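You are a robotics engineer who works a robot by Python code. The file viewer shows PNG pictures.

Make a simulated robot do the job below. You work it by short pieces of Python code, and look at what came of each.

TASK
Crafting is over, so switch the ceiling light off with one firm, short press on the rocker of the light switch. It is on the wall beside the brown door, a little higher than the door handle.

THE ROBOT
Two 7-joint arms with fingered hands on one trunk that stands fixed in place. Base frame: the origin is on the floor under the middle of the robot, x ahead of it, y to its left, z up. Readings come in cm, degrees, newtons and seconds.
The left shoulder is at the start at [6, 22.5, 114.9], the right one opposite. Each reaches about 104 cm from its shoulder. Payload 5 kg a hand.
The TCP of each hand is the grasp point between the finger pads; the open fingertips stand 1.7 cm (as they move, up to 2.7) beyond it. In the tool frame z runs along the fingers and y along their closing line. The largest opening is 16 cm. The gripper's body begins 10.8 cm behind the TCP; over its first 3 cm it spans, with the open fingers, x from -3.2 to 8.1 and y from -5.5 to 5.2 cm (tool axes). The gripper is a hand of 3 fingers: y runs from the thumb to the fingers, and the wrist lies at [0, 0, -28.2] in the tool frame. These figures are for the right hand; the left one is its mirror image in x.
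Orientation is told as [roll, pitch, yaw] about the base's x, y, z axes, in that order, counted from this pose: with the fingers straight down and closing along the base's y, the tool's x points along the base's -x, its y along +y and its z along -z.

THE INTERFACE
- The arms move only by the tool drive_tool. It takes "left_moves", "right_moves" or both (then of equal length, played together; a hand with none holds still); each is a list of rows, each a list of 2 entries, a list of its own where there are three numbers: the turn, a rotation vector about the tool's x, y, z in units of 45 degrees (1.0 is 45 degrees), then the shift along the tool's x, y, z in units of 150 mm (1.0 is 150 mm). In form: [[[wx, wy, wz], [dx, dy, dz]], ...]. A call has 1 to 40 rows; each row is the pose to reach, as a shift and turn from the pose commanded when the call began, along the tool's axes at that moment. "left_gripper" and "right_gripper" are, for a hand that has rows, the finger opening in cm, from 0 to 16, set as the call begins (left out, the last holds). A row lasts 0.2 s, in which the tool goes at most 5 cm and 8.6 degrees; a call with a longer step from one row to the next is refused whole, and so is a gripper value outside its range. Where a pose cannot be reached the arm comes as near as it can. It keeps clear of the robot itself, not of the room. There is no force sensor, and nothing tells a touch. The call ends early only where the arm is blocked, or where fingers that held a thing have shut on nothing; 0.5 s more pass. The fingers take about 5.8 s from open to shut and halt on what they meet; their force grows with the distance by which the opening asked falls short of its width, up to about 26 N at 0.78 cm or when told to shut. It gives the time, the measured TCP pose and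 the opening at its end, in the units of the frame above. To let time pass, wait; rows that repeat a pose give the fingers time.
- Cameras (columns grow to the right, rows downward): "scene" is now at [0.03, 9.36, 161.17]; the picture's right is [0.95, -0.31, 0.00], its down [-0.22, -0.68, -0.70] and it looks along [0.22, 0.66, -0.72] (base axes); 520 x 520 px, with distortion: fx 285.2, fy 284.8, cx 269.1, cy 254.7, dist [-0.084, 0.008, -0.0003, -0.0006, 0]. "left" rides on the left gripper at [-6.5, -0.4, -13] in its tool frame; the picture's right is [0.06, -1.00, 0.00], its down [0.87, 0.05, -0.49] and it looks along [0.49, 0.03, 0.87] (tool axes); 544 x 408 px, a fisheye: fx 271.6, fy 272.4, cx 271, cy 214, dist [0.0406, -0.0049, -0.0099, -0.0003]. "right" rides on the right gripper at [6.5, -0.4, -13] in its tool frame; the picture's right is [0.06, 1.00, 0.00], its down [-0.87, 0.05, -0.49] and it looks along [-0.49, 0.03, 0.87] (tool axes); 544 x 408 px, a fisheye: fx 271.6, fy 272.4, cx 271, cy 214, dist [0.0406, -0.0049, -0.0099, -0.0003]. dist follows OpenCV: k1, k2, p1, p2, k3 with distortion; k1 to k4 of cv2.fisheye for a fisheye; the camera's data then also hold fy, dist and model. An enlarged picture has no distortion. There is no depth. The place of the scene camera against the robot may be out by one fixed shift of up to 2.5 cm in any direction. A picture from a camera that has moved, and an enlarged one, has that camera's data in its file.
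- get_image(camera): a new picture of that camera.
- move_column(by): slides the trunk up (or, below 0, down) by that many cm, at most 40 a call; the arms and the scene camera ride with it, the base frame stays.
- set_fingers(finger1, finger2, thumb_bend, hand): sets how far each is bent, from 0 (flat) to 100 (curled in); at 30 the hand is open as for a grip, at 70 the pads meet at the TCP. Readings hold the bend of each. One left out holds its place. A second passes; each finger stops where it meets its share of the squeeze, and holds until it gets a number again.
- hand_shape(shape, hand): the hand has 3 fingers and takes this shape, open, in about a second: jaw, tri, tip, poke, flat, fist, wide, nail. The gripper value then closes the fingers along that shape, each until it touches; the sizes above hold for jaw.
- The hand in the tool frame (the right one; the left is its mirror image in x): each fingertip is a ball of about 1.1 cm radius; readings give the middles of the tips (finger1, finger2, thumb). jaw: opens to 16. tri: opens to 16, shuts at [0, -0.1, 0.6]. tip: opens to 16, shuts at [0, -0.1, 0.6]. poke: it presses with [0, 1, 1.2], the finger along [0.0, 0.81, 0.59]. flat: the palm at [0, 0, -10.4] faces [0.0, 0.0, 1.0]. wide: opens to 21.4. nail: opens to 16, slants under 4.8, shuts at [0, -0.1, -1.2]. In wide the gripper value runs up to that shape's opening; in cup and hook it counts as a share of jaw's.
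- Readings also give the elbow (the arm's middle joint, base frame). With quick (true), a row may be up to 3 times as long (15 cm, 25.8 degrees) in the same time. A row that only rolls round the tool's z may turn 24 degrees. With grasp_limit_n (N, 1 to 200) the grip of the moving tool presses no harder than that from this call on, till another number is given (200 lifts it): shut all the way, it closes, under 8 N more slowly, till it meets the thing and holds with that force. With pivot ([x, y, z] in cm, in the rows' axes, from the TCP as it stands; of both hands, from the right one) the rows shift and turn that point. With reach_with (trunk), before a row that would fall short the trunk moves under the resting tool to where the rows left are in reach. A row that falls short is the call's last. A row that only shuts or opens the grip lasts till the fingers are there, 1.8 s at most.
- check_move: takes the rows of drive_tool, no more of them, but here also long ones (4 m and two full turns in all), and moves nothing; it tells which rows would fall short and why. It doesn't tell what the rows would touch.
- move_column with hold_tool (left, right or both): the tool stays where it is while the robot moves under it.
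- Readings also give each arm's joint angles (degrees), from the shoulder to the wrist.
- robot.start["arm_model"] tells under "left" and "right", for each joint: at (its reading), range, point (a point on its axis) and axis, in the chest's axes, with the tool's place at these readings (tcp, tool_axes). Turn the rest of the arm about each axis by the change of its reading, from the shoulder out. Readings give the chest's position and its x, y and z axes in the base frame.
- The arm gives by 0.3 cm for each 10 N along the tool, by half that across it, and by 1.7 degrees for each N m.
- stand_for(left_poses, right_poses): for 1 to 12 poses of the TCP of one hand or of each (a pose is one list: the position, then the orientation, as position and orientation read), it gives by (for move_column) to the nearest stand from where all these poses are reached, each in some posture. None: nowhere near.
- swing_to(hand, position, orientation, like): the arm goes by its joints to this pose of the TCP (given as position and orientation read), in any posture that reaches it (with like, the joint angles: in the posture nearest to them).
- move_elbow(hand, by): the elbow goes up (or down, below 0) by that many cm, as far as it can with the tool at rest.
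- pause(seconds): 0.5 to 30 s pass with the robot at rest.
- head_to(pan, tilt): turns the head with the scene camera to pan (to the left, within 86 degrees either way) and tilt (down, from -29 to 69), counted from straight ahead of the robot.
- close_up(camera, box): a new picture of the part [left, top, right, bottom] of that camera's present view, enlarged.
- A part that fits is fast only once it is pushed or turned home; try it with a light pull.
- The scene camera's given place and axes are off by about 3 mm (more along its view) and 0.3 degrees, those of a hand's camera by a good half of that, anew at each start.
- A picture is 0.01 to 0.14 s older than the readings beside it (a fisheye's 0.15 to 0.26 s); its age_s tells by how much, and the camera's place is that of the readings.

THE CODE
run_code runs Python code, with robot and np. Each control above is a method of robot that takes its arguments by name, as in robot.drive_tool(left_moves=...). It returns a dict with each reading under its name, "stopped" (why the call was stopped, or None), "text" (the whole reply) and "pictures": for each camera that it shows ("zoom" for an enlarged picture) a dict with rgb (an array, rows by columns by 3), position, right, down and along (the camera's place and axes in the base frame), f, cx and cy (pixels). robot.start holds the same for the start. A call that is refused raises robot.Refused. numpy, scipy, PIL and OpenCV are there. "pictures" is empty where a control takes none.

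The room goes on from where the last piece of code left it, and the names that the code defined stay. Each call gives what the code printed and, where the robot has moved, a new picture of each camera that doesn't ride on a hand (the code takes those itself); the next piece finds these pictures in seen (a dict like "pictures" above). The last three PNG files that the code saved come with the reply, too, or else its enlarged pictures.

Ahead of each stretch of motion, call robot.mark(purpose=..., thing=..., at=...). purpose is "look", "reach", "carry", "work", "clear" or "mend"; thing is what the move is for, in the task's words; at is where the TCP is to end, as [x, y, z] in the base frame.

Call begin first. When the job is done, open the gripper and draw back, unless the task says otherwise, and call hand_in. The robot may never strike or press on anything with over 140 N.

Request:
begin()

```text
The code runs in /workdir/runs/start0.
time: 0.0
left_position: [27.73, 35.47, 130.58]
left_orientation: [-0.1, -0.1, 0.0]
left_grip_width: 15.99
left_shape: jaw
left_bend: [30.0, 30.0, 30.0]
left_fingertips: [[-1.45, 9.14, 0.5], [1.48, 9.07, 0.62], [0.06, -9.23, 0.44]]
left_joint angles: [21.7, -25.9, 16.0, 108.3, -51.4, 115.4, 43.3]
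left_elbow: [-6.82, 29.37, 152.51]
right_position: [36.26, 6.34, 138.91]
right_orientation: [0.0, 0.0, -0.1]
right_grip_width: 15.96
right_shape: jaw
right_bend: [30.0, 30.0, 30.0]
right_fingertips: [[1.5, 9.0, 0.59], [-1.48, 8.96, 0.71], [0.01, -9.23, 0.48]]
right_joint angles: [-64.5, 22.8, -13.0, 67.9, -57.0, 133.8, -88.8]
right_elbow: [15.11, -18.94, 153.8]
trunk travel left (down, up): [-53.7, 5.3]
chest position: [-0.02, 0.01, 114.87]
chest axes: [[1.0, 0.0, 0.0], [0.0, 1.0, -0.0001], [0.0, 0.0001, 1.0]]
head pan, tilt: [72.1, 45.7]
at 0 s; pictures: scene
```

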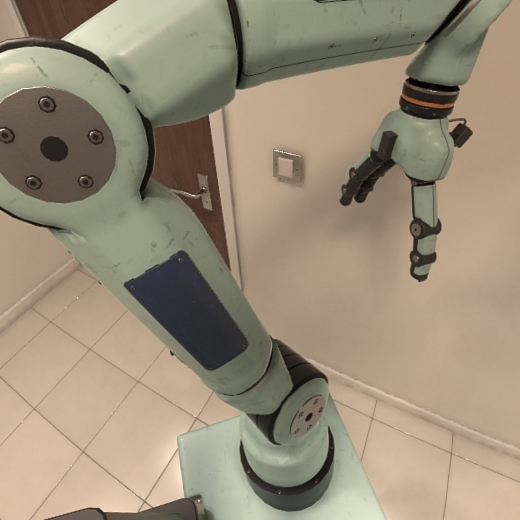

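```python
import numpy as np, cv2
from PIL import Image
print(robot.start.keys())
print(robot.start['arm_model'])
z=robot.close_up(camera='scene',box=[248,126,328,206])
print(z['text'])
Z0=z['pictures']['zoom']
print({k:v for k,v in Z0.items() if k!='rgb'}, Z0['rgb'].shape)
Image.fromarray(Z0['rgb']).save('z0.png')
l=robot.get_image(camera='left'); r=robot.get_image(camera='right')
L0=l['pictures']['left'];R0=r['pictures']['right']
print(l['text']);print({k:v for k,v in L0.items() if k!='rgb'});print({k:v for k,v in R0.items() if k!='rgb'})
Image.fromarray(L0['rgb']).save('l0.png');Image.fromarray(R0['rgb']).save('r0.png')
S0=robot.start['pictures']['scene']
print({k:v for k,v in S0.items() if k!='rgb'})
```

```text
dict_keys(['stopped', 'text', 'time', 'left_position', 'left_orientation', 'left_grip_width', 'left_shape', 'left_bend', 'left_fingertips', 'left_joint angles', 'left_elbow', 'right_position', 'right_orientation', 'right_grip_width', 'right_shape', 'right_bend', 'right_fingertips', 'right_joint angles', 'right_elbow', 'trunk travel left (down, up)', 'chest position', 'chest axes', 'head pan, tilt', 'pictures', 'arm_model'])
{'left': {'at': [21.73, -25.95, 15.98, 108.33, -51.35, 115.38, 43.28], 'range': [[-129.0, 129.0], [-84.0, 118.0], [-147.0, 147.0], [2.0, 147.0], [-164.0, 164.0], [-164.0, 164.0], [-172.0, 172.0]], 'point': [[6.0, 16.62, -16.03], [6.0, 22.47, 0.01], [1.1, 24.35, 10.86], [-6.81, 29.54, 37.62], [3.96, 32.0, 42.21], [27.67, 35.49, 43.92], [27.67, 35.49, 36.92]], 'axis': [[0.0, 0.3428, 0.9394], [-0.3703, 0.8726, -0.3184], [0.4064, -0.1561, -0.9003], [-0.126, 0.9663, -0.2244], [-0.9869, -0.1452, -0.0711], [-0.6302, 0.5937, 0.5004], [0.0002, -0.0002, 1.0]], 'slides': [False, False, False, False, False, False, False], 'tcp': [27.67, 35.5, 15.74],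 'tool_axes': [[-1.0, 0.0001, 0.0002], [0.0001, 1.0, 0.0002], [-0.0002, 0.0002, -1.0]]}, 'right': {'at': [-64.49, 22.79, -13.02, 67.93, -57.05, 133.78, -88.79], 'range': [[-129.0, 129.0], [-84.0, 118.0], [-147.0, 147.0], [2.0, 147.0], [-164.0, 164.0], [-164.0, 164.0], [-172.0, 172.0]], 'point': [[6.0, -16.64, -16.04], [6.0, -22.49, 0.01], [8.01, -22.35, 11.89], [14.99, -18.89, 39.18], [21.63, -11.59, 45.94], [36.27, 6.33, 52.39], [36.27, 6.33, 45.39]], 'axis': [[0.0, 0.343, -0.9394], [-0.9026, 0.4045, 0.1477], [0.1668, 0.0122, 0.9859], [-0.7899, 0.6001, 0.1262], [0.6096, 0.7458, 0.2688], [-0.0183, 0.8659, -0.4999], [-0.0001, 0.0003, -1.0]], 'slides': [False, False, False, False, False, False, False], 'tcp': [36.27, 6.34, 24.22], 'tool_axes': [[-1.0, 0.0001, 0.0001], [0.0001, 1.0, 0.0003], [-0.0001, 0.0003, -1.0]]}}
6.29 times; it has an f, cx and cy of its own
{'position': array([3.0000e-02, 9.3600e+00, 1.6117e+02]), 'right': array([ 0.9513, -0.3082,  0.    ]), 'down': array([-0.2204, -0.6805, -0.6988]), 'along': array([ 0.2154,  0.6648, -0.7153]), 'f': 1793.0, 'cx': 137.8, 'cy': 827.6, 'age_s': 0.03} (520, 520, 3)
taken
{'position': array([ 34.3 ,  35.05, 143.66]), 'right': array([-6.280e-02, -9.981e-01, -5.000e-04]), 'down': array([-0.8695,  0.0544,  0.491 ]), 'along': array([-0.4899,  0.0311, -0.8712]), 'f': 271.6, 'cx': 271.0, 'cy': 214.0, 'fy': 272.4, 'dist': array([ 0.0406, -0.0049, -0.0099, -0.0003]), 'model': 'fisheye', 'age_s': 0.216}
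{'position': array([ 29.86,   6.07, 152.13]), 'right': array([-6.270e-02,  9.981e-01, -4.000e-04]), 'down': array([0.8691, 0.0548, 0.4916]), 'along': array([ 0.4907,  0.0305, -0.8708]), 'f': 271.6, 'cx': 271.0, 'cy': 214.0, 'fy': 272.4, 'dist': array([ 0.0406, -0.0049, -0.0099, -0.0003]), 'model': 'fisheye', 'age_s': 0.241}
{'position': array([3.0000e-02, 9.3600e+00, 1.6117e+02]), 'right': array([ 0.9513, -0.3082,  0.    ]), 'down': array([-0.2204, -0.6805, -0.6988]), 'along': array([ 0.2154,  0.6648, -0.7153]), 'f': 285.2, 'cx': 269.1, 'cy': 254.7, 'fy': 284.8, 'dist': array([-0.084 ,  0.008 , -0.0003, -0.0006,  0.    ]), 'model': 'radial', 'age_s': 0.03}
at 0 s; pictures: z0.png, l0.png, r0.png
```

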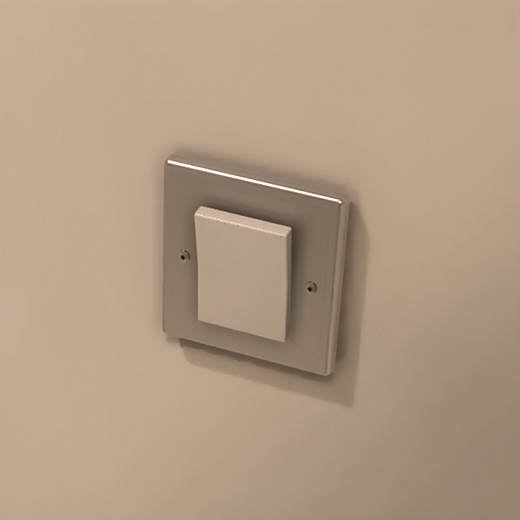

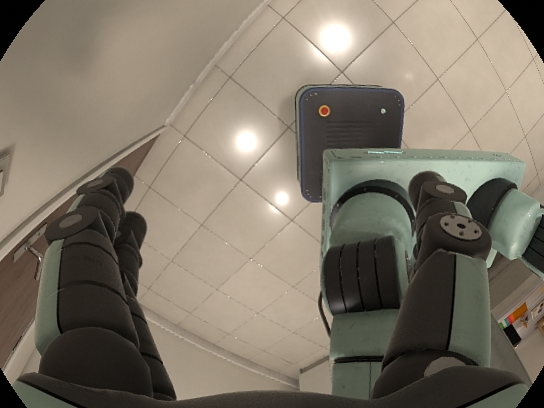

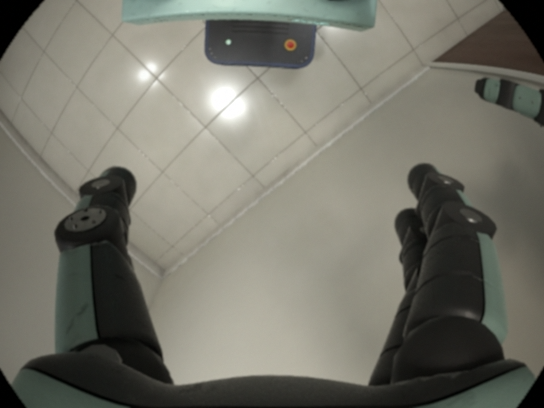

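```python
def ray(P,u,v):
    fx=P['f'];fy=P.get('fy',fx)
    K=np.array([[fx,0,P['cx']],[0,fy,P['cy']],[0,0,1.]])
    pt=np.array([[[u,v]]],float)
    if P.get('model')=='fisheye':
        n=cv2.fisheye.undistortPoints(pt,K,np.array(P['dist'],float).reshape(4,1))[0,0]
    elif P.get('model')=='radial':
        n=cv2.undistortPointsIter(pt,K,np.array(P['dist'],float),None,None,(3,100,1e-9))[0,0]
    else: n=np.array([(u-P['cx'])/fx,(v-P['cy'])/fy])
    d=n[0]*np.array(P['right'])+n[1]*np.array(P['down'])+np.array(P['along'])
    return np.array(P['position'],float),d/np.linalg.norm(d)
def onz(P,u,v,z=0):
    o,d=ray(P,u,v);return o+d*(z-o[2])/d[2]
def tri(rs):
    A=np.zeros((3,3));b=np.zeros(3)
    for o,d in rs:
        M=np.eye(3)-np.outer(d,d);A+=M;b+=M@o
    p=np.linalg.solve(A,b)
    return p,[np.linalg.norm(np.cross(p-o,d)) for o,d in rs]
np.set_printoptions(precision=2,suppress=True)
def cu(cam,box,name):
    P=robot.close_up(camera=cam,box=box)['pictures']['zoom']
    Image.fromarray(P['rgb']).save(name);print(name,P['rgb'].shape,{k:v for k,v in P.items() if k!='rgb'});return P
ZL=cu('left',[0,130,90,215],'zl.png')
ZS=cu('scene',[310,320,520,520],'zs.png')
Image.fromarray(S0['rgb']).resize((1040,1040),Image.LANCZOS).save('s0.png')
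```

```text
zl.png (544, 544, 3) {'position': array([ 34.3 ,  35.05, 143.66]), 'right': array([-0.06, -1.  , -0.  ]), 'down': array([-0.87,  0.05,  0.49]), 'along': array([-0.49,  0.03, -0.87]), 'f': 697.1, 'cx': 1080.3, 'cy': 436.9, 'age_s': 0.216}
zs.png (520, 520, 3) {'position': array([  0.03,   9.36, 161.17]), 'right': array([ 0.95, -0.31,  0.  ]), 'down': array([-0.22, -0.68, -0.7 ]), 'along': array([ 0.22,  0.66, -0.72]), 'f': 581.1, 'cx': -84.0, 'cy': -126.6, 'age_s': 0.03}
at 0 s; pictures: zl.png, zs.png, s0.png
```

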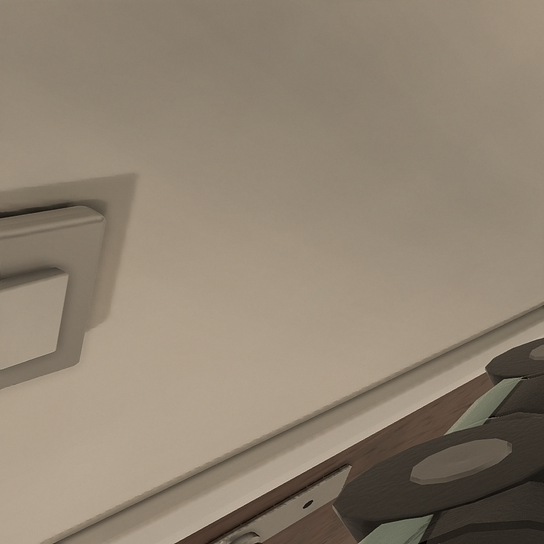

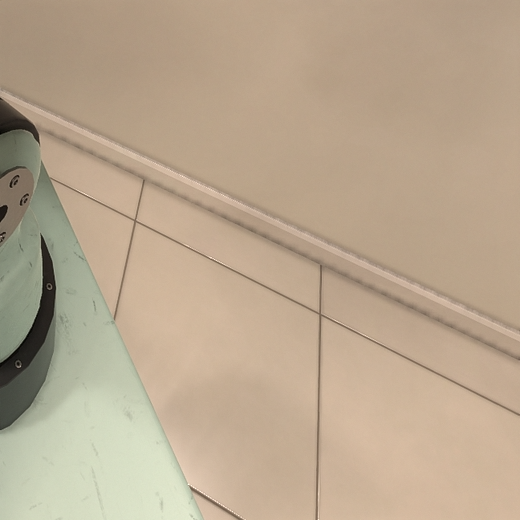

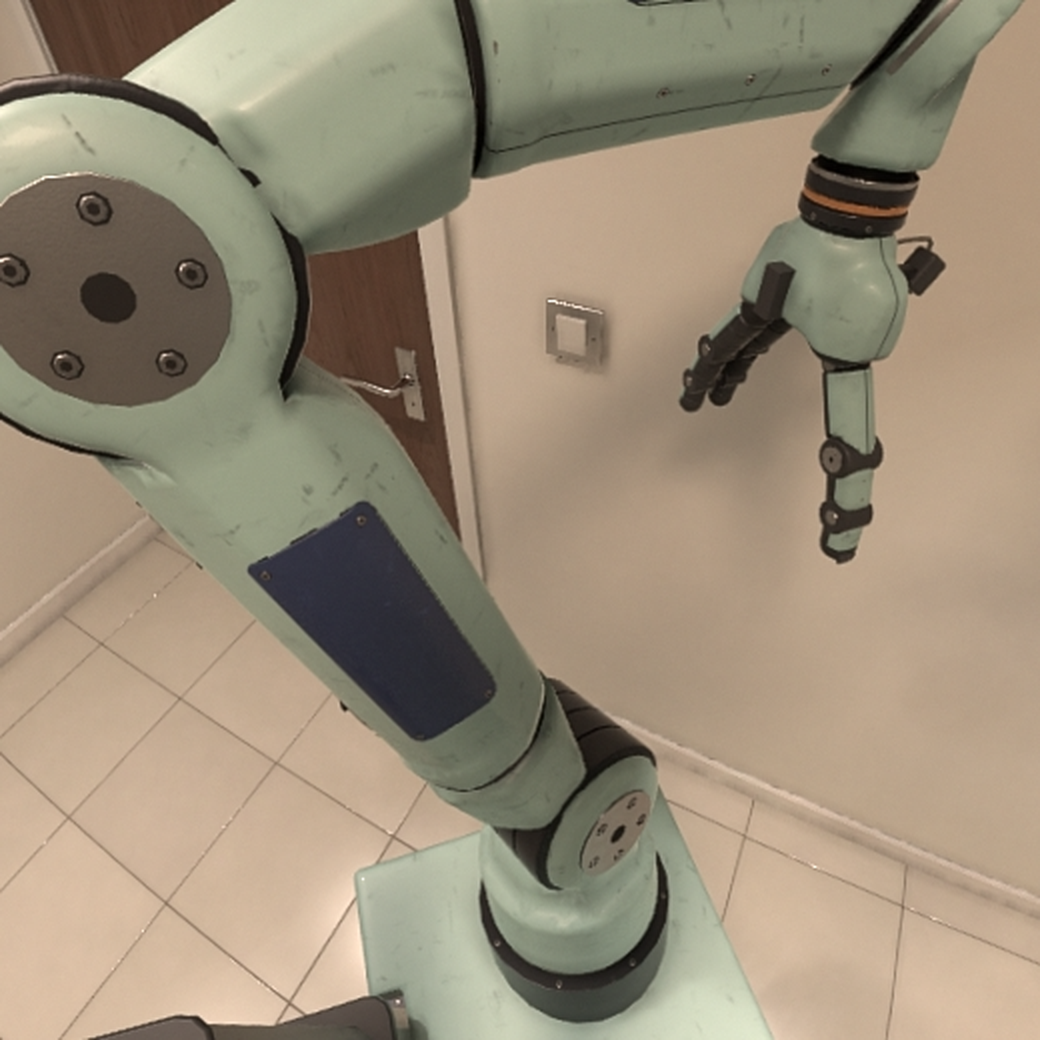

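```python
for n,a,b in [('plate br',(329,375),(104,219)),('plate bl',(164,332),(79,362)),('rock br',(285,341),(68,275)),('rock bl',(198,319),(56,350))]:
    print(n,tri([ray(Z0,*a),ray(ZL,*b)]))
for p in [(50,177),(136,219),(320,313),(519,415),(143,180),(321,265),(519,360)]:
    print(p,onz(ZS,*p))
a=onz(ZS,50,177);b=onz(ZS,519,415);d=b-a;print(np.degrees(np.arctan2(d[1],d[0])))
for p in [(171,124),(216,68),(268,7)]: print(onz(L0,*p))
for p in [(430,66),(316,145),(265,187),(165,272)]: print(onz(R0,*p))
Z1=cu('scene',[268,144,308,188],'z1.png')
ZL2=cu('left',[0,140,40,200],'zl2.png')
```

```text
plate br (array([ 30.63,  74.62, 116.2 ]), [np.float64(1.0073550296743894), np.float64(1.0073550296743776)])
plate bl (array([ 24.75,  80.97, 115.85]), [np.float64(1.0594974216865736), np.float64(1.0594974216865873)])
rock br (array([ 28.85,  75.9 , 117.51]), [np.float64(1.034610680989147), np.float64(1.0346106809891225)])
rock bl (array([ 25.81,  79.25, 117.29]), [np.float64(1.058899158676512), np.float64(1.0588991586764827)])
(50, 177) [47.71 44.89  0.  ]
(136, 219) [63.37 29.8   0.  ]
(320, 313) [92.03  1.03  0.  ]
(519, 415) [117.63 -24.75  -0.  ]
(143, 180) [70.02 36.92  0.  ]
(321, 265) [99.2   8.19  0.  ]
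(519, 360) [126.19 -18.51   0.  ]
-44.88915999759057
[12.99 91.1   0.  ]
[39.37 62.59  0.  ]
[68.33 34.43  0.  ]
[11.81 97.18  0.  ]
[68.51 34.43  0.  ]
[96.97  6.56  0.  ]
[172.74 -68.23   0.  ]
z1.png (520, 520, 3) {'position': array([  0.03,   9.36, 161.17]), 'right': array([ 0.95, -0.31,  0.  ]), 'down': array([-0.22, -0.68, -0.7 ]), 'along': array([ 0.22,  0.66, -0.72]), 'f': 3268.9, 'cx': 39.6, 'cy': 1288.6, 'age_s': 0.03}
zl2.png (544, 544, 3) {'position': array([ 34.3 ,  35.05, 143.66]), 'right': array([-0.06, -1.  , -0.  ]), 'down': array([-0.87,  0.05,  0.49]), 'along': array([-0.49,  0.03, -0.87]), 'f': 1258.8, 'cx': 1927.0, 'cy': 575.8, 'age_s': 0.216}
at 0 s; pictures: z1.png, zl2.png
```

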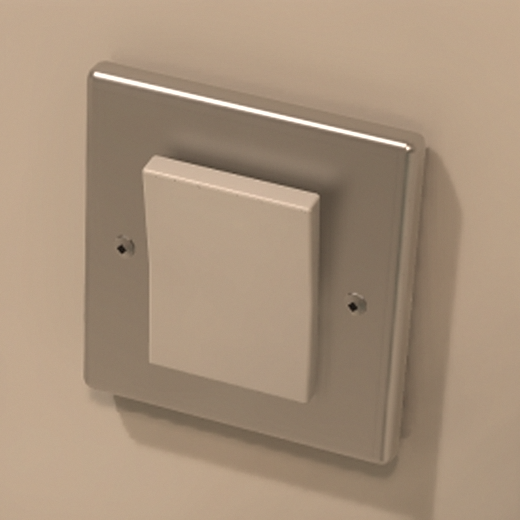

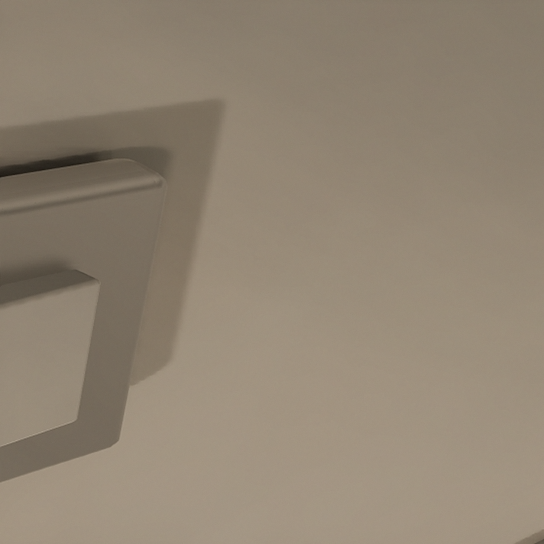

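```python
def proj(P,X,shift=np.zeros(3)):
    v=np.array(X,float)-(np.array(P['position'])+shift)
    c=np.array([v@P['right'],v@P['down'],v@P['along']])
    fx=P['f'];fy=P.get('fy',fx)
    K=np.array([[fx,0,P['cx']],[0,fy,P['cy']],[0,0,1.]])
    if P.get('model')=='fisheye':
        return cv2.fisheye.projectPoints(c.reshape(1,1,3),np.zeros(3),np.zeros(3),K,np.array(P['dist'],float))[0].ravel()
    return cv2.projectPoints(c.reshape(1,1,3),np.zeros(3),np.zeros(3),K,np.array(P.get('dist',np.zeros(5)),float))[0].ravel()
from scipy.spatial.transform import Rotation as Rot, Slerp
R00=np.diag([-1.,1,-1])
def Rof(o): return Rot.from_euler('xyz',o,degrees=True).as_matrix()@R00
def oof(R): return Rot.from_matrix(R@R00.T).as_euler('xyz',degrees=True)
st=robot.start
p0=np.array(st['left_position']);Rs=Rof(st['left_orientation'])
tips=[p0+Rs@np.array(t) for t in st['left_fingertips']]
ZF=cu('scene',[330,170,380,220],'zf.png')
ZT=cu('scene',[396,242,446,292],'zt.png')
for t in tips: print(t,proj(S0,t),proj(ZF,t),proj(ZT,t))
```

```text
zf.png (520, 520, 3) {'position': array([  0.03,   9.36, 161.17]), 'right': array([ 0.95, -0.31,  0.  ]), 'down': array([-0.22, -0.68, -0.7 ]), 'along': array([ 0.22,  0.66, -0.72]), 'f': 2846.3, 'cx': -611.0, 'cy': 866.4, 'age_s': 0.03}
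zt.png (520, 520, 3) {'position': array([  0.03,   9.36, 161.17]), 'right': array([ 0.95, -0.31,  0.  ]), 'down': array([-0.22, -0.68, -0.7 ]), 'along': array([ 0.22,  0.66, -0.72]), 'f': 2727.0, 'cx': -1235.2, 'cy': 137.7, 'age_s': 0.03}
[ 29.18  44.61 130.07] [360.61 207.67] [312.96 391.1 ] [-349.97 -317.67]
[ 26.25  44.54 129.94] [346.71 211.29] [170.32 428.92] [-486.63 -281.44]
[ 27.67  26.24 130.16] [418.06 283.56] [ 914.31 1162.48] [226.18 421.37]
at 0 s; pictures: zf.png, zt.png
```

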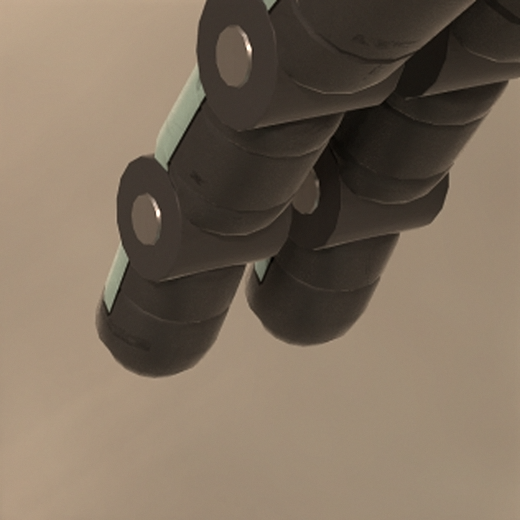

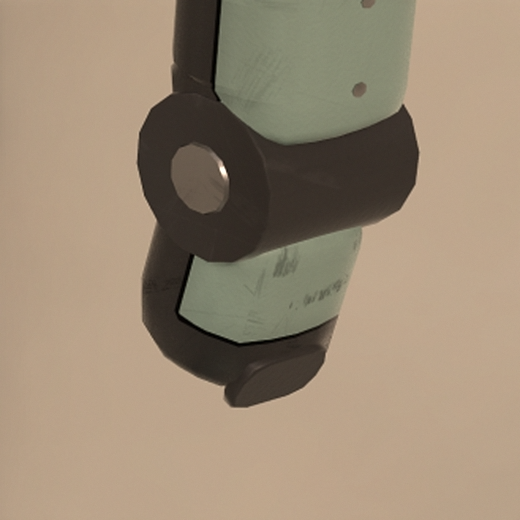

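```python
from scipy.optimize import least_squares
pairs=[((329,375),(104,219)),((164,332),(79,362)),((285,341),(68,275)),((198,319),(56,350))]
def res(s):
    r=[]
    for P,uv,t in [(ZF,(305,286),tips[0]),(ZF,(157,316),tips[1]),(ZT,(233,305),tips[2])]:
        o,d=ray(P,*uv);r+=list(np.cross(t-o-s,d)/0.2)
    for a,b in pairs:
        o,d=ray(Z0,*a);o2,d2=ray(ZL,*b);n=np.cross(d,d2);n/=np.linalg.norm(n)
        r.append((o+s-o2)@n/0.6)
    for uv,t in [((143,180),np.array([68.4,34.43,0])),((321,265),np.array([96.97,6.56,0]))]:
        o,d=ray(ZS,*uv);r+=list(np.cross(t-o-s,d)/1.0)
    return r+list(s/2)
sol=least_squares(res,np.zeros(3));SH=sol.x;print(SH,np.linalg.norm(SH),sol.fun)
def sray(P,u,v):
    o,d=ray(P,u,v);return o+SH,d
n=np.array([1,1,0])/2**.5; rt=np.array([1,-1,0])/2**.5; up=np.array([0,0,1.])
W=np.array([rt,n,up])
for a,b in pairs:
    p,e=tri([sray(Z0,*a),ray(ZL,*b)]);print(p,W@p,np.array(e))
def onn(r,dn):
    o,d=r;return o+d*(dn-o@n)/(d@n)
for nm,uv in [('tl',(144,170)),('tr',(312,209)),('ml',(149,268)),('mr',(311,307)),('bl',(149,362)),('br',(307,402))]:
    print(nm,W@onn(sray(Z1,*uv),72.5))
```

```text
[-0.   -0.99 -1.7 ] 1.9643785778586782 [-0.21  0.19  0.03  0.37  0.07  0.42 -0.64  0.11 -0.54  0.11  0.26  0.18
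  0.26  1.1  -0.8   0.34  0.56 -1.01  0.35 -0.   -0.49 -0.85]
[ 30.67  74.46 115.12] [-30.96  74.33 115.12] [0.03 0.03]
[ 24.75  80.59 114.94] [-39.48  74.48 114.94] [0.08 0.08]
[ 28.87  75.6  116.53] [-33.05  73.87 116.53] [0.06 0.06]
[ 25.81  78.84 116.38] [-37.5   74.   116.38] [0.08 0.08]
tl [-37.09  72.5  122.4 ]
tr [-32.73  72.5  122.43]
ml [-36.9   72.5  119.92]
mr [-32.6   72.5  119.96]
bl [-36.83  72.5  117.4 ]
br [-32.54  72.5  117.43]
at 0 s; pictures: none, as the robot has not moved
```

```python
def Rpress(th):
    th=np.radians(th);z=n*np.cos(th)-up*np.sin(th);y=n*np.sin(th)+up*np.cos(th)
    return np.array([np.cross(y,z),y,z]).T
def rows_for(pc,Rc,poses):
    return [[list(map(float,Rot.from_matrix(Rc.T@R).as_rotvec(degrees=True)/45)),list(map(float,Rc.T@(p-pc)/15))] for p,R in poses]
def path(pa,Ra,pb,Rb,N):
    sl=Slerp([0,1],Rot.from_matrix([Ra,Rb]));out=[]
    for i in range(1,N+1):
        t=i/N;s=t*t*(3-2*t);out.append((pa+(pb-pa)*s,sl(s).as_matrix()))
    return out
tgt=W.T@np.array([-35.2,73.4,120.8]);print(tgt, W@p0)
for th in (15,25,30,40,54):
    R=Rpress(th);pre=tgt-7*n-R@np.array([0,0.1,0.55])
    rows=rows_for(p0,Rs,path(p0,Rs,pre,R,16)+[(pre+6.5*n,R)])
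    print(th,oof(R),pre,robot.check_move(left_moves=rows)['text'])
```

```text
[ 27.01  76.79 120.8 ] [ -5.47  44.69 130.58]
15 [ 75.   0. -45.] [ 21.67  71.45 120.85] every row is in reach
left fingertips at the last pose, as now bent (base frame): [[29.3, 77.1, 129.6], [27.2, 79.2, 129.6], [24.8, 74.8, 111.9]]
25 [ 65.   0. -45.] [ 21.68  71.46 120.94] every row is in reach
left fingertips at the last pose, as now bent (base frame): [[30.4, 78.1, 129.0], [28.3, 80.3, 129.0], [23.8, 73.7, 112.5]]
30 [ 60.   0. -45.] [ 21.69  71.47 120.99] every row is in reach
left fingertips at the last pose, as now bent (base frame): [[30.9, 78.6, 128.7], [28.7, 80.8, 128.7], [23.2, 73.2, 112.9]]
40 [ 50.   0. -45.] [ 21.72  71.5  121.08] every row is in reach
left fingertips at the last pose, as now bent (base frame): [[31.8, 79.5, 127.7], [29.7, 81.7, 127.8], [22.3, 72.3, 113.8]]
54 [ 36.   0. -45.] [ 21.78  71.56 121.19] every row is in reach
left fingertips at the last pose, as now bent (base frame): [[32.8, 80.6, 126.1], [30.7, 82.7, 126.1], [21.2, 71.2, 115.5]]
at 0 s; pictures: scene
```

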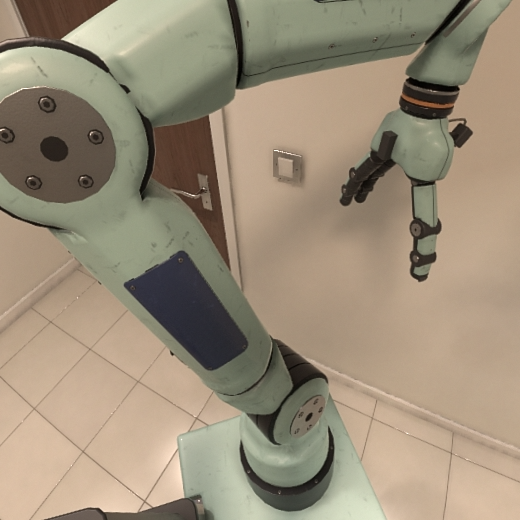

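```python
robot.mark(purpose='reach',thing='rocker of the light switch',at=[21.7,71.5,121.0])
r=robot.hand_shape(shape='poke',hand='left');print(r['text'])
ZH=cu('scene',[330,90,490,250],'zh.png')
L1=robot.get_image(camera='left')['pictures']['left'];Image.fromarray(L1['rgb']).save('l1.png')
```

```text
time: 1.6
left_position: [27.73, 35.47, 130.59]
left_orientation: [-0.1, -0.1, 0.0]
left_grip_width: 0.0
left_shape: poke
left_bend: [70.0, 70.0, 100.0]
left_fingertips: [[-1.5, 2.51, -1.98], [1.55, 2.53, -1.96], [0.02, 2.92, -1.78]]
left_joint angles: [21.7, -25.9, 16.0, 108.3, -51.4, 115.4, 43.3]
left_elbow: [-6.79, 29.6, 152.6]
right_position: [36.26, 6.34, 138.91]
right_orientation: [0.0, 0.0, -0.1]
right_grip_width: 15.96
right_shape: jaw
right_bend: [30.0, 30.0, 30.0]
right_fingertips: [[1.5, 9.0, 0.59], [-1.48, 8.96, 0.71], [0.01, -9.23, 0.48]]
right_joint angles: [-64.5, 22.8, -13.0, 67.9, -57.0, 133.8, -88.8]
right_elbow: [15.11, -18.94, 153.8]
trunk travel left (down, up): [-53.7, 5.3]
chest position: [-0.02, 0.01, 114.87]
chest axes: [[1.0, 0.0, 0.0], [0.0, 1.0, -0.0001], [0.0, 0.0001, 1.0]]
head pan, tilt: [72.1, 45.7]
zh.png (520, 520, 3) {'position': array([  0.03,   9.36, 161.17]), 'right': array([ 0.95, -0.31,  0.  ]), 'down': array([-0.22, -0.68, -0.7 ]), 'along': array([ 0.22,  0.66, -0.72]), 'f': 822.6, 'cx': -176.4, 'cy': 526.3, 'age_s': 0.025}
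at 2 s; pictures: scene, zh.png, l1.png
```

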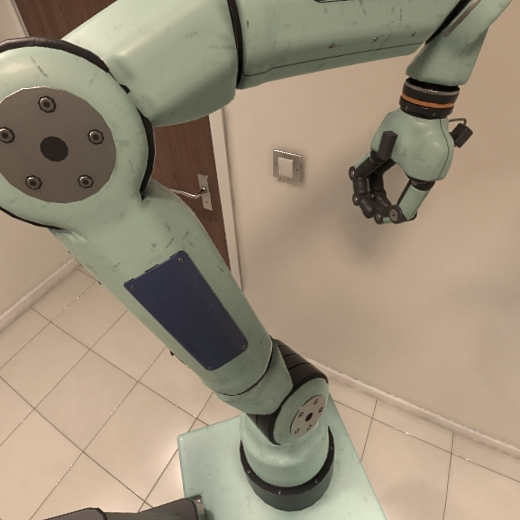

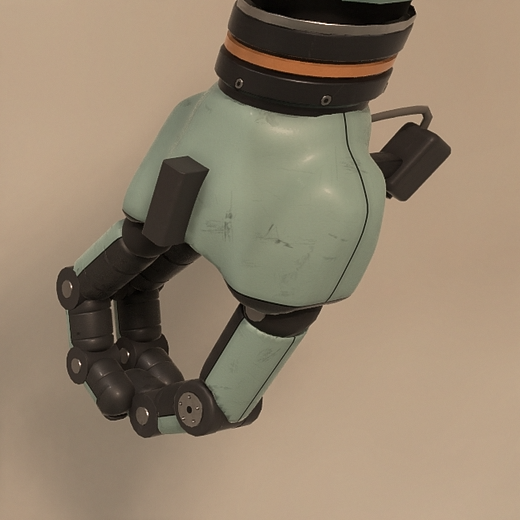

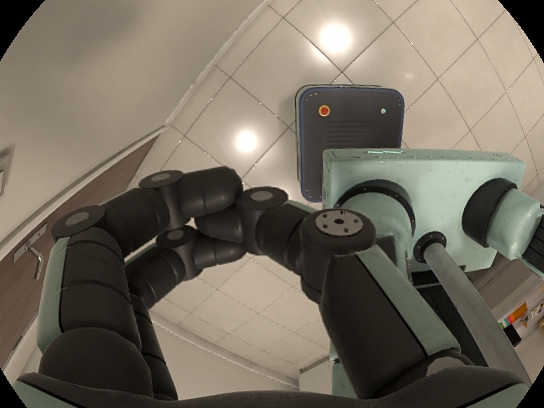

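```python
g=robot.get_image(camera='left');print({k:v for k,v in g.items() if k!='pictures'})
ZA=cu('left',[100,130,380,300],'za.png')
ZB=cu('scene',[345,160,425,240],'zb.png')
for P,nm in [(ZA,'za.png'),(ZB,'zb.png')]:
    im=P['rgb'].copy()
    im=(255*(im/255.)**0.6).astype(np.uint8)
    for t,c in zip(r['left_fingertips']+[[0,1,1.2],[0,0,0]],[(255,0,0),(0,255,0),(0,0,255),(255,255,0),(255,0,255)]):
        uv=proj(P,p0+Rs@np.array(t),SH if P is ZB else np.zeros(3));print(t,uv)
        cv2.circle(im,tuple(int(round(x)) for x in uv),3,c,-1)
    Image.fromarray(im).resize((im.shape[1]*2,im.shape[0]*2),Image.LANCZOS).save(nm)
print(robot.check_move(left_moves=[[[0,0,0],[0,0,0]]])['text'])
```

```text
{'stopped': None, 'text': 'taken', 'taken': ''}
za.png (544, 544, 3) {'position': array([ 34.31,  35.05, 143.67]), 'right': array([-0.06, -1.  , -0.  ]), 'down': array([-0.87,  0.05,  0.49]), 'along': array([-0.49,  0.03, -0.87]), 'f': 462.5, 'cx': 342.6, 'cy': 269.7, 'age_s': 0.211}
zb.png (520, 520, 3) {'position': array([  0.03,   9.36, 161.17]), 'right': array([ 0.95, -0.31,  0.  ]), 'down': array([-0.22, -0.68, -0.7 ]), 'along': array([ 0.22,  0.66, -0.72]), 'f': 1736.8, 'cx': -465.2, 'cy': 604.6, 'age_s': 0.025}
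[-1.5, 2.51, -1.98] [244.55 236.7 ]
[1.55, 2.53, -1.96] [261.1  328.97]
[0.02, 2.92, -1.78] [240.52 282.63]
[0, 1, 1.2] [313.45 233.84]
[0, 0, 0] [342.74 248.18]
[-1.5, 2.51, -1.98] [251.04 305.86]
[1.55, 2.53, -1.96] [147.85 328.01]
[0.02, 2.92, -1.78] [189.36 314.05]
[0, 1, 1.2] [200.47 446.75]
[0, 0, 0] [235.07 435.13]
every row is in reach
left fingertips at the last pose, as now bent (base frame): [[29.2, 38.0, 132.6], [26.2, 38.0, 132.6], [27.7, 38.4, 132.3]]
at 2 s; pictures: scene, za.png, zb.png
```

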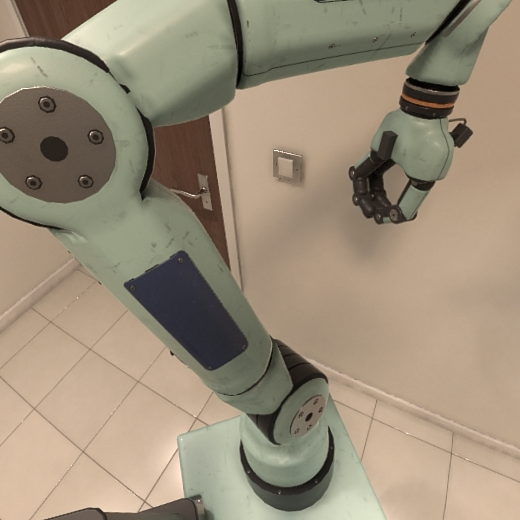

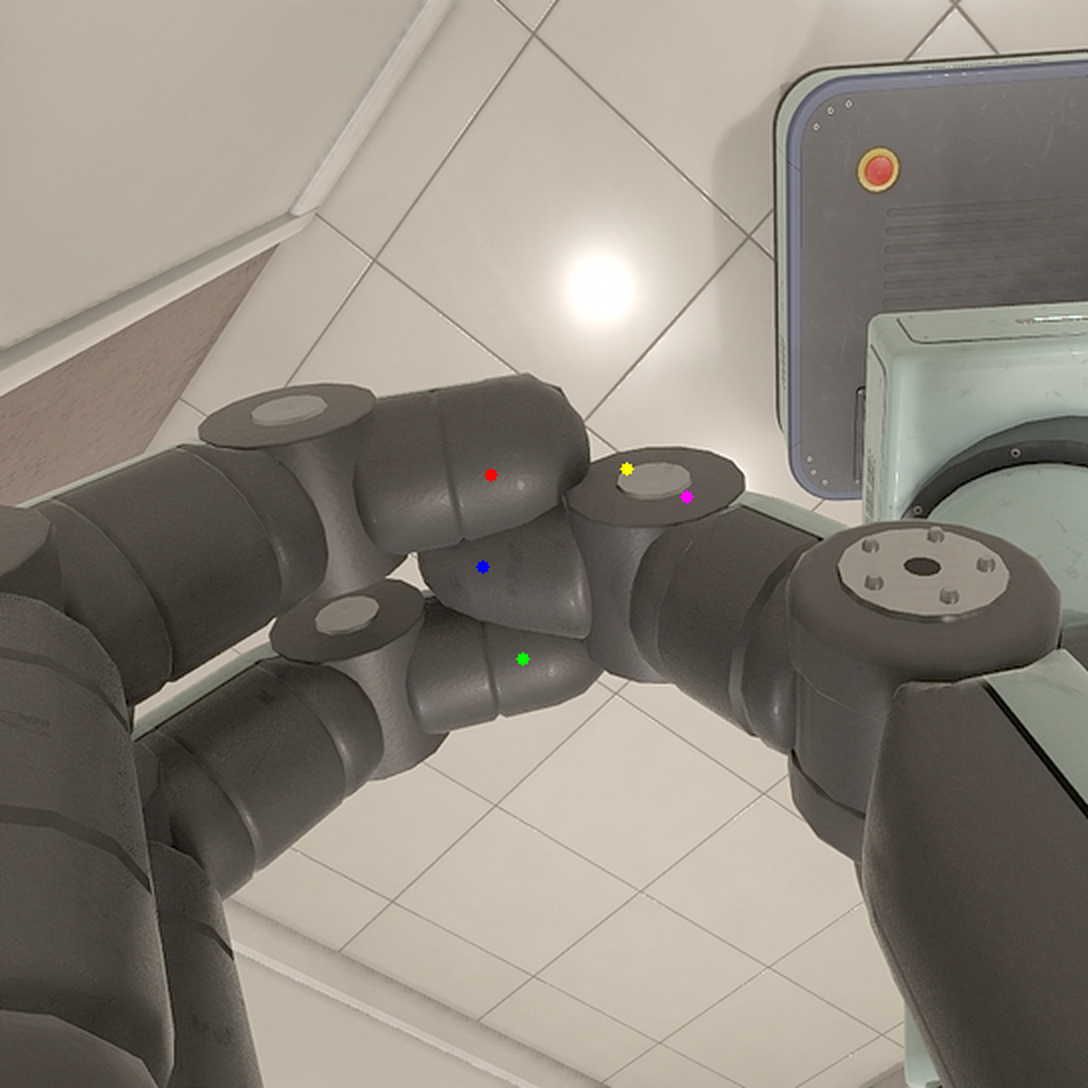

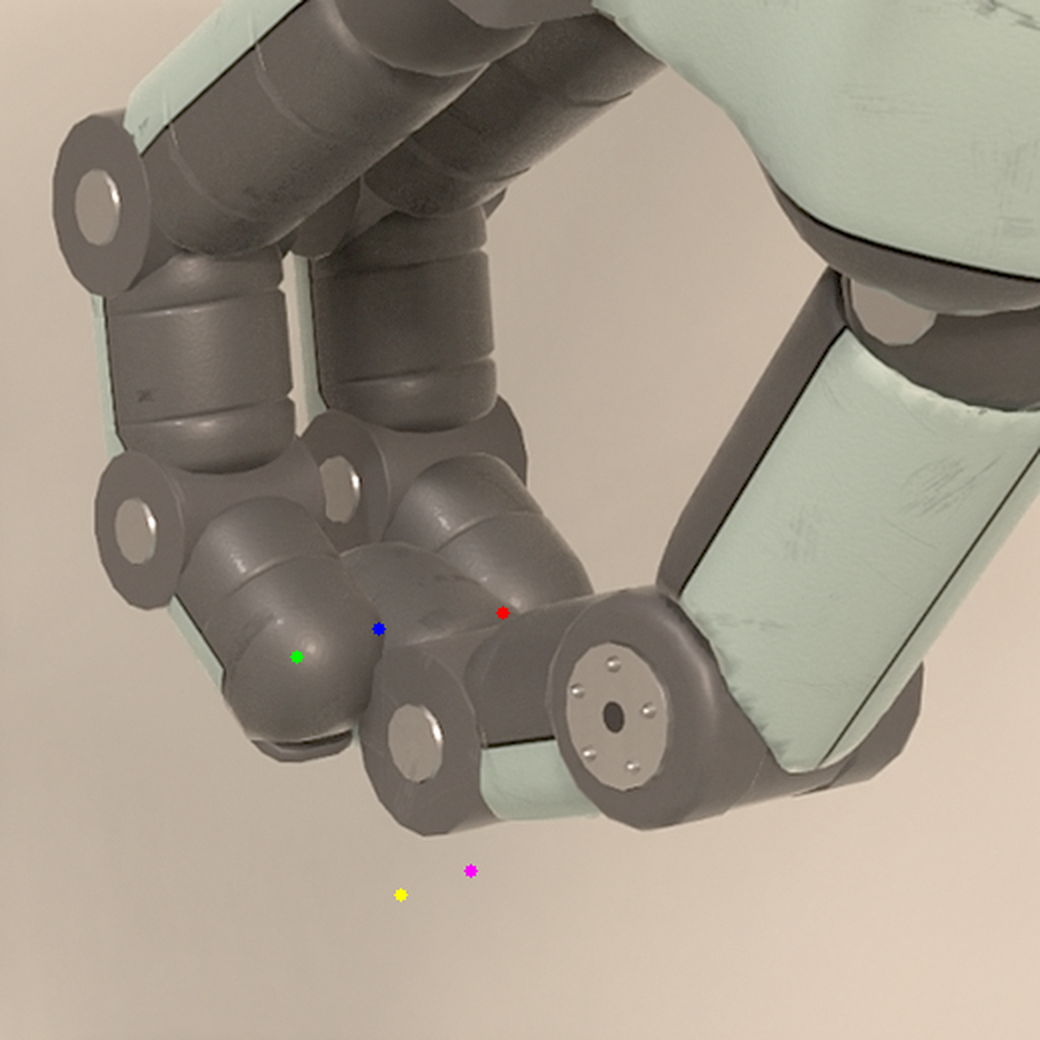

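```python
r=robot.set_fingers(thumb_bend=68,hand='left')
print({k:v for k,v in r.items() if k.startswith('left') or k in('time','stopped')})
ZA=cu('left',[100,110,400,310],'za.png')
ZB=cu('scene',[345,160,435,250],'zb.png')
```

```text
{'stopped': None, 'time': 2.8, 'left_position': [27.73, 35.47, 130.58], 'left_orientation': [-0.1, -0.1, 0.0], 'left_grip_width': 0.08, 'left_shape': 'fingers', 'left_bend': [73.0, 73.0, 95.0], 'left_fingertips': [[-1.48, 2.01, -2.54], [1.53, 2.02, -2.51], [0.04, 2.42, -2.47]], 'left_joint angles': [21.7, -25.9, 16.0, 108.3, -51.4, 115.4, 43.3], 'left_elbow': [-6.79, 29.6, 152.6]}
za.png (544, 544, 3) {'position': array([ 34.31,  35.05, 143.66]), 'right': array([-0.06, -1.  , -0.  ]), 'down': array([-0.87,  0.05,  0.49]), 'along': array([-0.49,  0.03, -0.87]), 'f': 422.0, 'cx': 318.2, 'cy': 280.0, 'age_s': 0.191}
zb.png (520, 520, 3) {'position': array([  0.03,   9.36, 161.17]), 'right': array([ 0.95, -0.31,  0.  ]), 'down': array([-0.22, -0.68, -0.7 ]), 'along': array([ 0.22,  0.66, -0.72]), 'f': 1538.7, 'cx': -412.2, 'cy': 538.8, 'age_s': 0.039}
at 3 s; pictures: scene, za.png, zb.png
```

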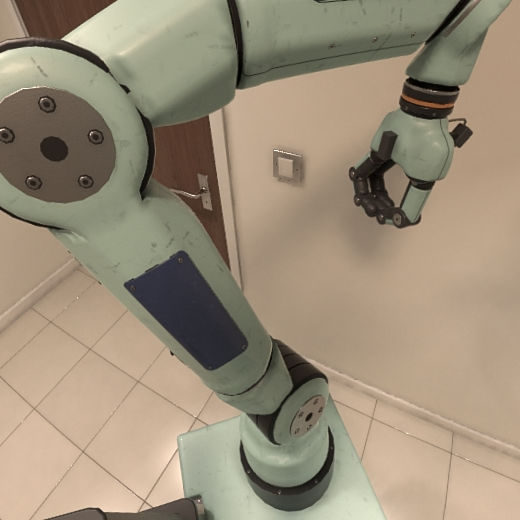

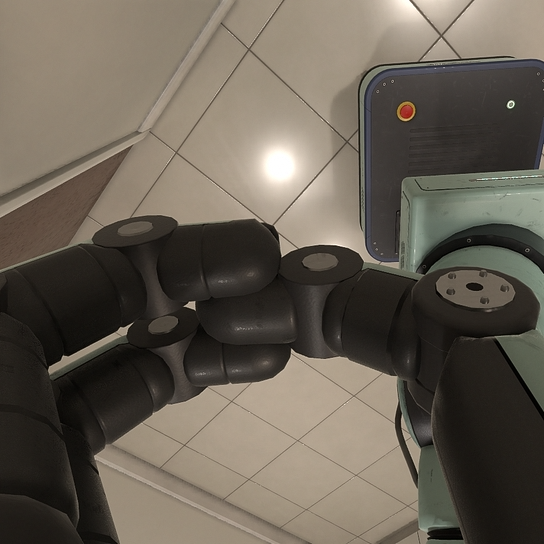

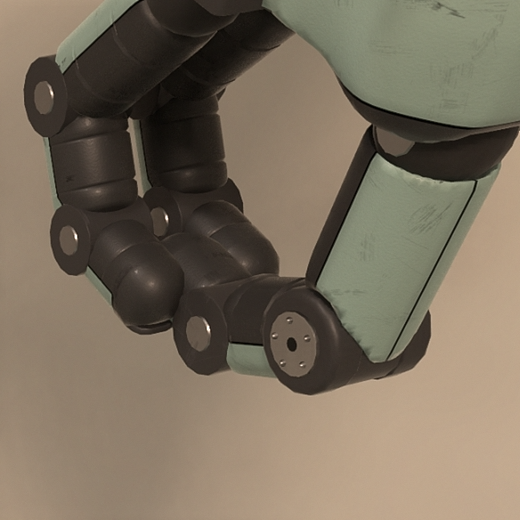

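```python
robot.mark(purpose='mend',thing='left thumb caught between the fingers',at=list(map(float,p0)))
r=robot.set_fingers(finger1=50,finger2=50,thumb_bend=52,hand='left')
def show(r): print({k:v for k,v in r.items() if k.startswith('left') or k in('time','stopped','chest position')})
show(r)
ZA=cu('left',[60,100,460,330],'za.png')
```

```text
{'stopped': None, 'time': 4.0, 'left_position': [27.73, 35.47, 130.58], 'left_orientation': [-0.1, -0.1, 0.0], 'left_grip_width': 0.07, 'left_shape': 'fingers', 'left_bend': [74.0, 74.0, 87.0], 'left_fingertips': [[-1.51, 1.29, -1.66], [1.5, 1.27, -1.71], [0.05, 1.55, -1.61]], 'left_joint angles': [21.7, -25.9, 16.0, 108.3, -51.4, 115.4, 43.3], 'left_elbow': [-6.79, 29.6, 152.6], 'chest position': [-0.02, 0.01, 114.87]}
za.png (544, 544, 3) {'position': array([ 34.31,  35.05, 143.67]), 'right': array([-0.06, -1.  , -0.  ]), 'down': array([-0.87,  0.05,  0.49]), 'along': array([-0.49,  0.03, -0.87]), 'f': 285.4, 'cx': 293.8, 'cy': 270.2, 'age_s': 0.198}
at 4 s; pictures: scene, za.png
```

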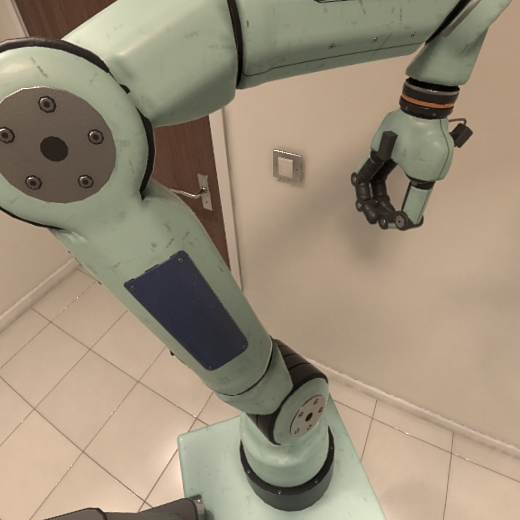

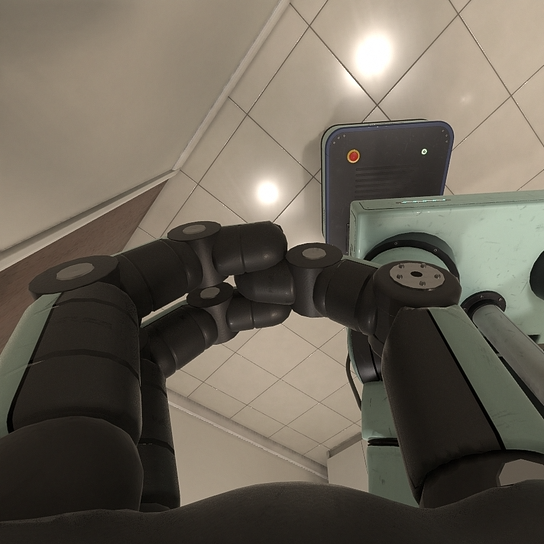

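```python
r=robot.hand_shape(shape='jaw',hand='left')
show(r)
ZA=cu('left',[60,100,460,330],'za.png')
```

```text
{'stopped': None, 'time': 4.9, 'left_position': [27.73, 35.47, 130.58], 'left_orientation': [-0.1, -0.1, 0.0], 'left_grip_width': 15.91, 'left_shape': 'jaw', 'left_bend': [32.0, 32.0, 31.0], 'left_fingertips': [[-1.54, 8.68, 0.84], [1.55, 8.68, 0.71], [-0.05, -9.02, 0.51]], 'left_joint angles': [21.7, -25.9, 16.0, 108.3, -51.4, 115.4, 43.3], 'left_elbow': [-6.79, 29.6, 152.6], 'chest position': [-0.02, 0.01, 114.87]}
za.png (544, 544, 3) {'position': array([ 34.3 ,  35.05, 143.67]), 'right': array([-0.06, -1.  , -0.  ]), 'down': array([-0.87,  0.05,  0.49]), 'along': array([-0.49,  0.03, -0.87]), 'f': 285.4, 'cx': 293.8, 'cy': 270.2, 'age_s': 0.196}
at 5 s; pictures: scene, za.png
```

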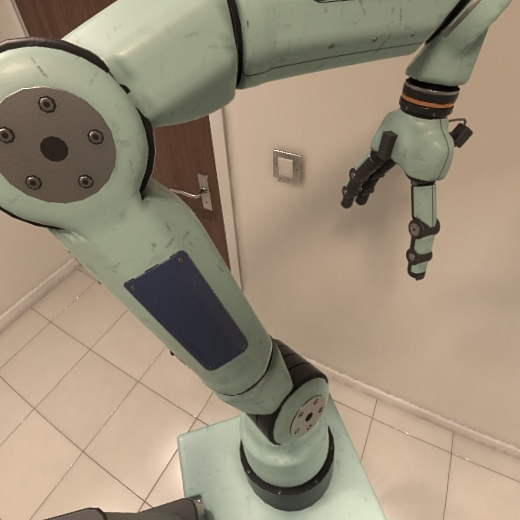

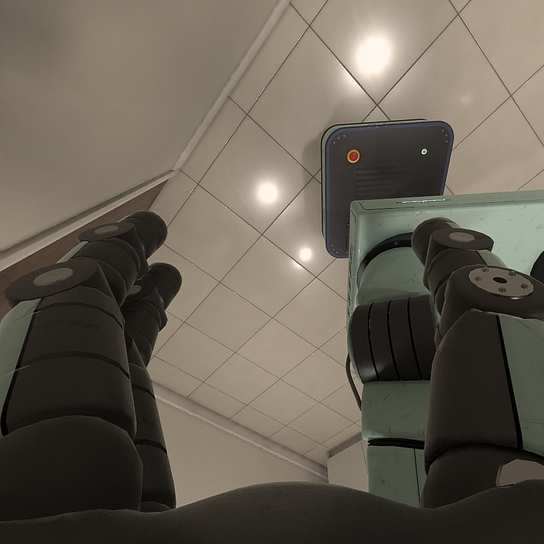

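```python
for nm,uv,xt in [('DIP',(146,219),2.75),('PIP',(234,56),2.8),('tip',(157,316),1.5)]:
    o,d=sray(ZF,*uv);o=Rs.T@(o-p0);d=Rs.T@d;print(nm,o+d*(xt-o[0])/d[0])
pc=np.array(r['left_position']);Rc=Rof(r['left_orientation'])
f1=np.array([-1.5,9.0,0.6])
for th in (15,20,25,30):
    R=Rpress(th);pre=tgt-6.1*n-R@f1
    rows=rows_for(pc,Rc,path(pc,Rc,pre,R,16)+[(pre+5.8*n,R)])
    w=pre+R@np.array([0,0,-28.2])
    print(th,oof(R),pre,np.linalg.norm(w-[6,22.5,114.9]),robot.check_move(left_moves=rows)['text'])
    print([round(float(np.linalg.norm(p+Q@np.array([0,0,-28.2])-[6,22.5,114.9])),1) for p,Q in path(pc,Rc,pre,R,16)])
```

```text
DIP [ 2.75  8.39 -2.14]
PIP [ 2.8   6.95 -5.98]
tip [1.5  9.21 0.63]
15 [ 75.   0. -45.] [ 19.58  71.48 112.26] 30.616009287588966 left hand would fall short: row 10, 11, 12, 13, 14, 15, 16, 17 (row 10: joint 4 at its end (1 is at the shoulder); short by 0.9 cm and 2.0 degrees; another posture of the arm reaches the last pose; with reach_with the robot looks for a place from which the rows are in reach)
left fingertips at the last pose, as now bent (base frame): [[26.8, 76.7, 120.5], [24.7, 78.8, 120.6], [22.3, 74.4, 103.5]]
[50.4, 49.5, 48.1, 46.2, 43.7, 40.7, 37.4, 34.0, 31.0, 28.7, 27.4, 27.3, 28.1, 29.3, 30.2, 30.6]
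20 [ 70.   0. -45.] [ 19.06  70.96 112.55] 31.129301871413297 left hand would fall short: row 11, 12, 13 (row 11: joint 4 at its end (1 is at the shoulder); short by 0.8 cm and 2.0 degrees; another posture of the arm reaches the last pose; with reach_with the robot looks for a place from which the rows are in reach)
left fingertips at the last pose, as now bent (base frame): [[26.8, 76.7, 120.5], [24.7, 78.8, 120.6], [21.3, 73.4, 104.0]]
[50.4, 49.6, 48.2, 46.4, 44.0, 41.3, 38.2, 35.1, 32.3, 30.2, 28.9, 28.7, 29.2, 30.0, 30.8, 31.1]
25 [ 65.   0. -45.] [ 18.56  70.47 112.9 ] 31.972369505070194 every row is in reach
left fingertips at the last pose, as now bent (base frame): [[26.8, 76.7, 120.5], [24.6, 78.8, 120.5], [20.2, 72.4, 104.6]]
[50.4, 49.6, 48.3, 46.6, 44.4, 41.9, 39.1, 36.2, 33.7, 31.7, 30.5, 30.1, 30.5, 31.1, 31.7, 32.0]
30 [ 60.   0. -45.] [ 18.09  69.99 113.31] 33.113925751315186 every row is in reach
left fingertips at the last pose, as now bent (base frame): [[26.7, 76.7, 120.5], [24.6, 78.8, 120.5], [19.3, 71.4, 105.3]]
[50.4, 49.7, 48.5, 46.8, 44.8, 42.5, 39.9, 37.4, 35.1, 33.3, 32.2, 31.8, 31.9, 32.4, 32.9, 33.1]
at 5 s; pictures: scene
```

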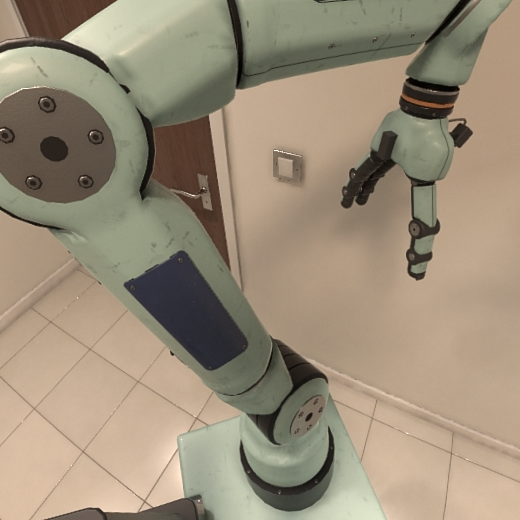

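```python
RP=Rpress(25);pre=tgt-6.1*n-RP@f1
robot.mark(purpose='reach',thing='rocker of the light switch',at=list(map(float,pre)))
r=robot.set_fingers(finger2=80,hand='left');show(r)
ft=np.array(r['left_fingertips']);nt=RP.T@n
print(ft@nt)
assert ft[0]@nt-max(ft[1]@nt,ft[2]@nt)>2 and np.linalg.norm(ft[0]-f1)<1
pc=np.array(r['left_position']);Rc=Rof(r['left_orientation'])
pre=tgt-6.1*n-RP@ft[0]
r=robot.drive_tool(left_moves=rows_for(pc,Rc,path(pc,Rc,pre,RP,15)));show(r);print(pre)
L2=robot.get_image(camera='left')['pictures']['left'];Image.fromarray(L2['rgb']).save('l2.png')
uv=proj(L2,tgt-[0,0,1.7]);print(uv)
ZL3=cu('left',[int(max(0,uv[0]-75)),int(uv[1]-75),int(uv[0]+75),int(uv[1]+75)],'zl3.png')
```

```text
{'stopped': None, 'time': 6.2, 'left_position': [27.73, 35.47, 130.58], 'left_orientation': [-0.1, -0.1, 0.0], 'left_grip_width': 16.89, 'left_shape': 'fingers', 'left_bend': [30.0, 57.0, 30.0], 'left_fingertips': [[-1.49, 9.01, 0.52], [1.43, 3.31, 1.38], [-0.04, -9.31, 0.57]], 'left_joint angles': [21.7, -25.9, 16.0, 108.3, -51.4, 115.4, 43.3], 'left_elbow': [-6.79, 29.6, 152.6], 'chest position': [-0.02, 0.01, 114.87]}
[ 4.28  2.65 -3.42]
Traceback (most recent call last):
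  File "code13", line 6, in <module>
    assert ft[0]@nt-max(ft[1]@nt,ft[2]@nt)>2 and np.linalg.norm(ft[0]-f1)<1
           ^^^^^^^^^^^^^^^^^^^^^^^^^^^^^^^^^^^^^^^^^^^^^^^^^^^^^^^^^^^^^^^^
AssertionError
at 6 s; pictures: scene
```

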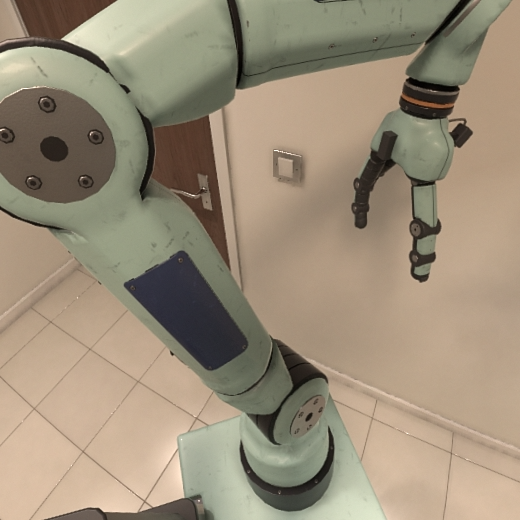

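```python
print(robot.check_move(left_moves=[[[0,0,0],[0,0,0]]])['text'])
pc=np.array(r['left_position']);Rc=Rof(r['left_orientation'])
pre=tgt-6.1*n-RP@f1
r=robot.drive_tool(left_moves=rows_for(pc,Rc,path(pc,Rc,pre,RP,15)));show(r);print(pre)
L2=robot.get_image(camera='left')['pictures']['left'];Image.fromarray(L2['rgb']).save('l2.png')
uv=proj(L2,tgt-[0,0,1.7]);print(uv)
ZL3=cu('left',[int(max(0,uv[0]-75)),int(uv[1]-75),int(uv[0]+75),int(uv[1]+75)],'zl3.png')
```

```text
every row is in reach
left fingertips at the last pose, as now bent (base frame): [[29.2, 44.5, 130.0], [26.2, 38.8, 129.2], [27.7, 26.2, 130.1]]
{'stopped': None, 'time': 9.7, 'left_position': [18.48, 70.48, 112.83], 'left_orientation': [64.9, 0.2, -44.9], 'left_grip_width': 16.94, 'left_shape': 'fingers', 'left_bend': [30.0, 80.0, 31.0], 'left_fingertips': [[-1.49, 9.01, 0.52], [1.57, -0.89, -0.98], [-0.03, -9.37, 0.57]], 'left_joint angles': [-1.2, -62.2, -59.3, 142.4, -129.8, 22.4, 56.8], 'left_elbow': [-28.3, 33.48, 132.69], "left joints allow a turn about the tool's z of": [270.0, -140.0], 'chest position': [-0.01, -0.0, 114.85]}
[ 18.56  70.47 112.9 ]
[144.27 154.78]
zl3.png (544, 544, 3) {'position': array([ 14.73,  57.28, 117.98]), 'right': array([-0.35, -0.25, -0.9 ]), 'down': array([-0.91,  0.32,  0.26]), 'along': array([ 0.22,  0.91, -0.34]), 'f': 681.2, 'cx': 675.9, 'cy': 474.6, 'age_s': 0.189}
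at 10 s; pictures: scene, l2.png, zl3.png
```

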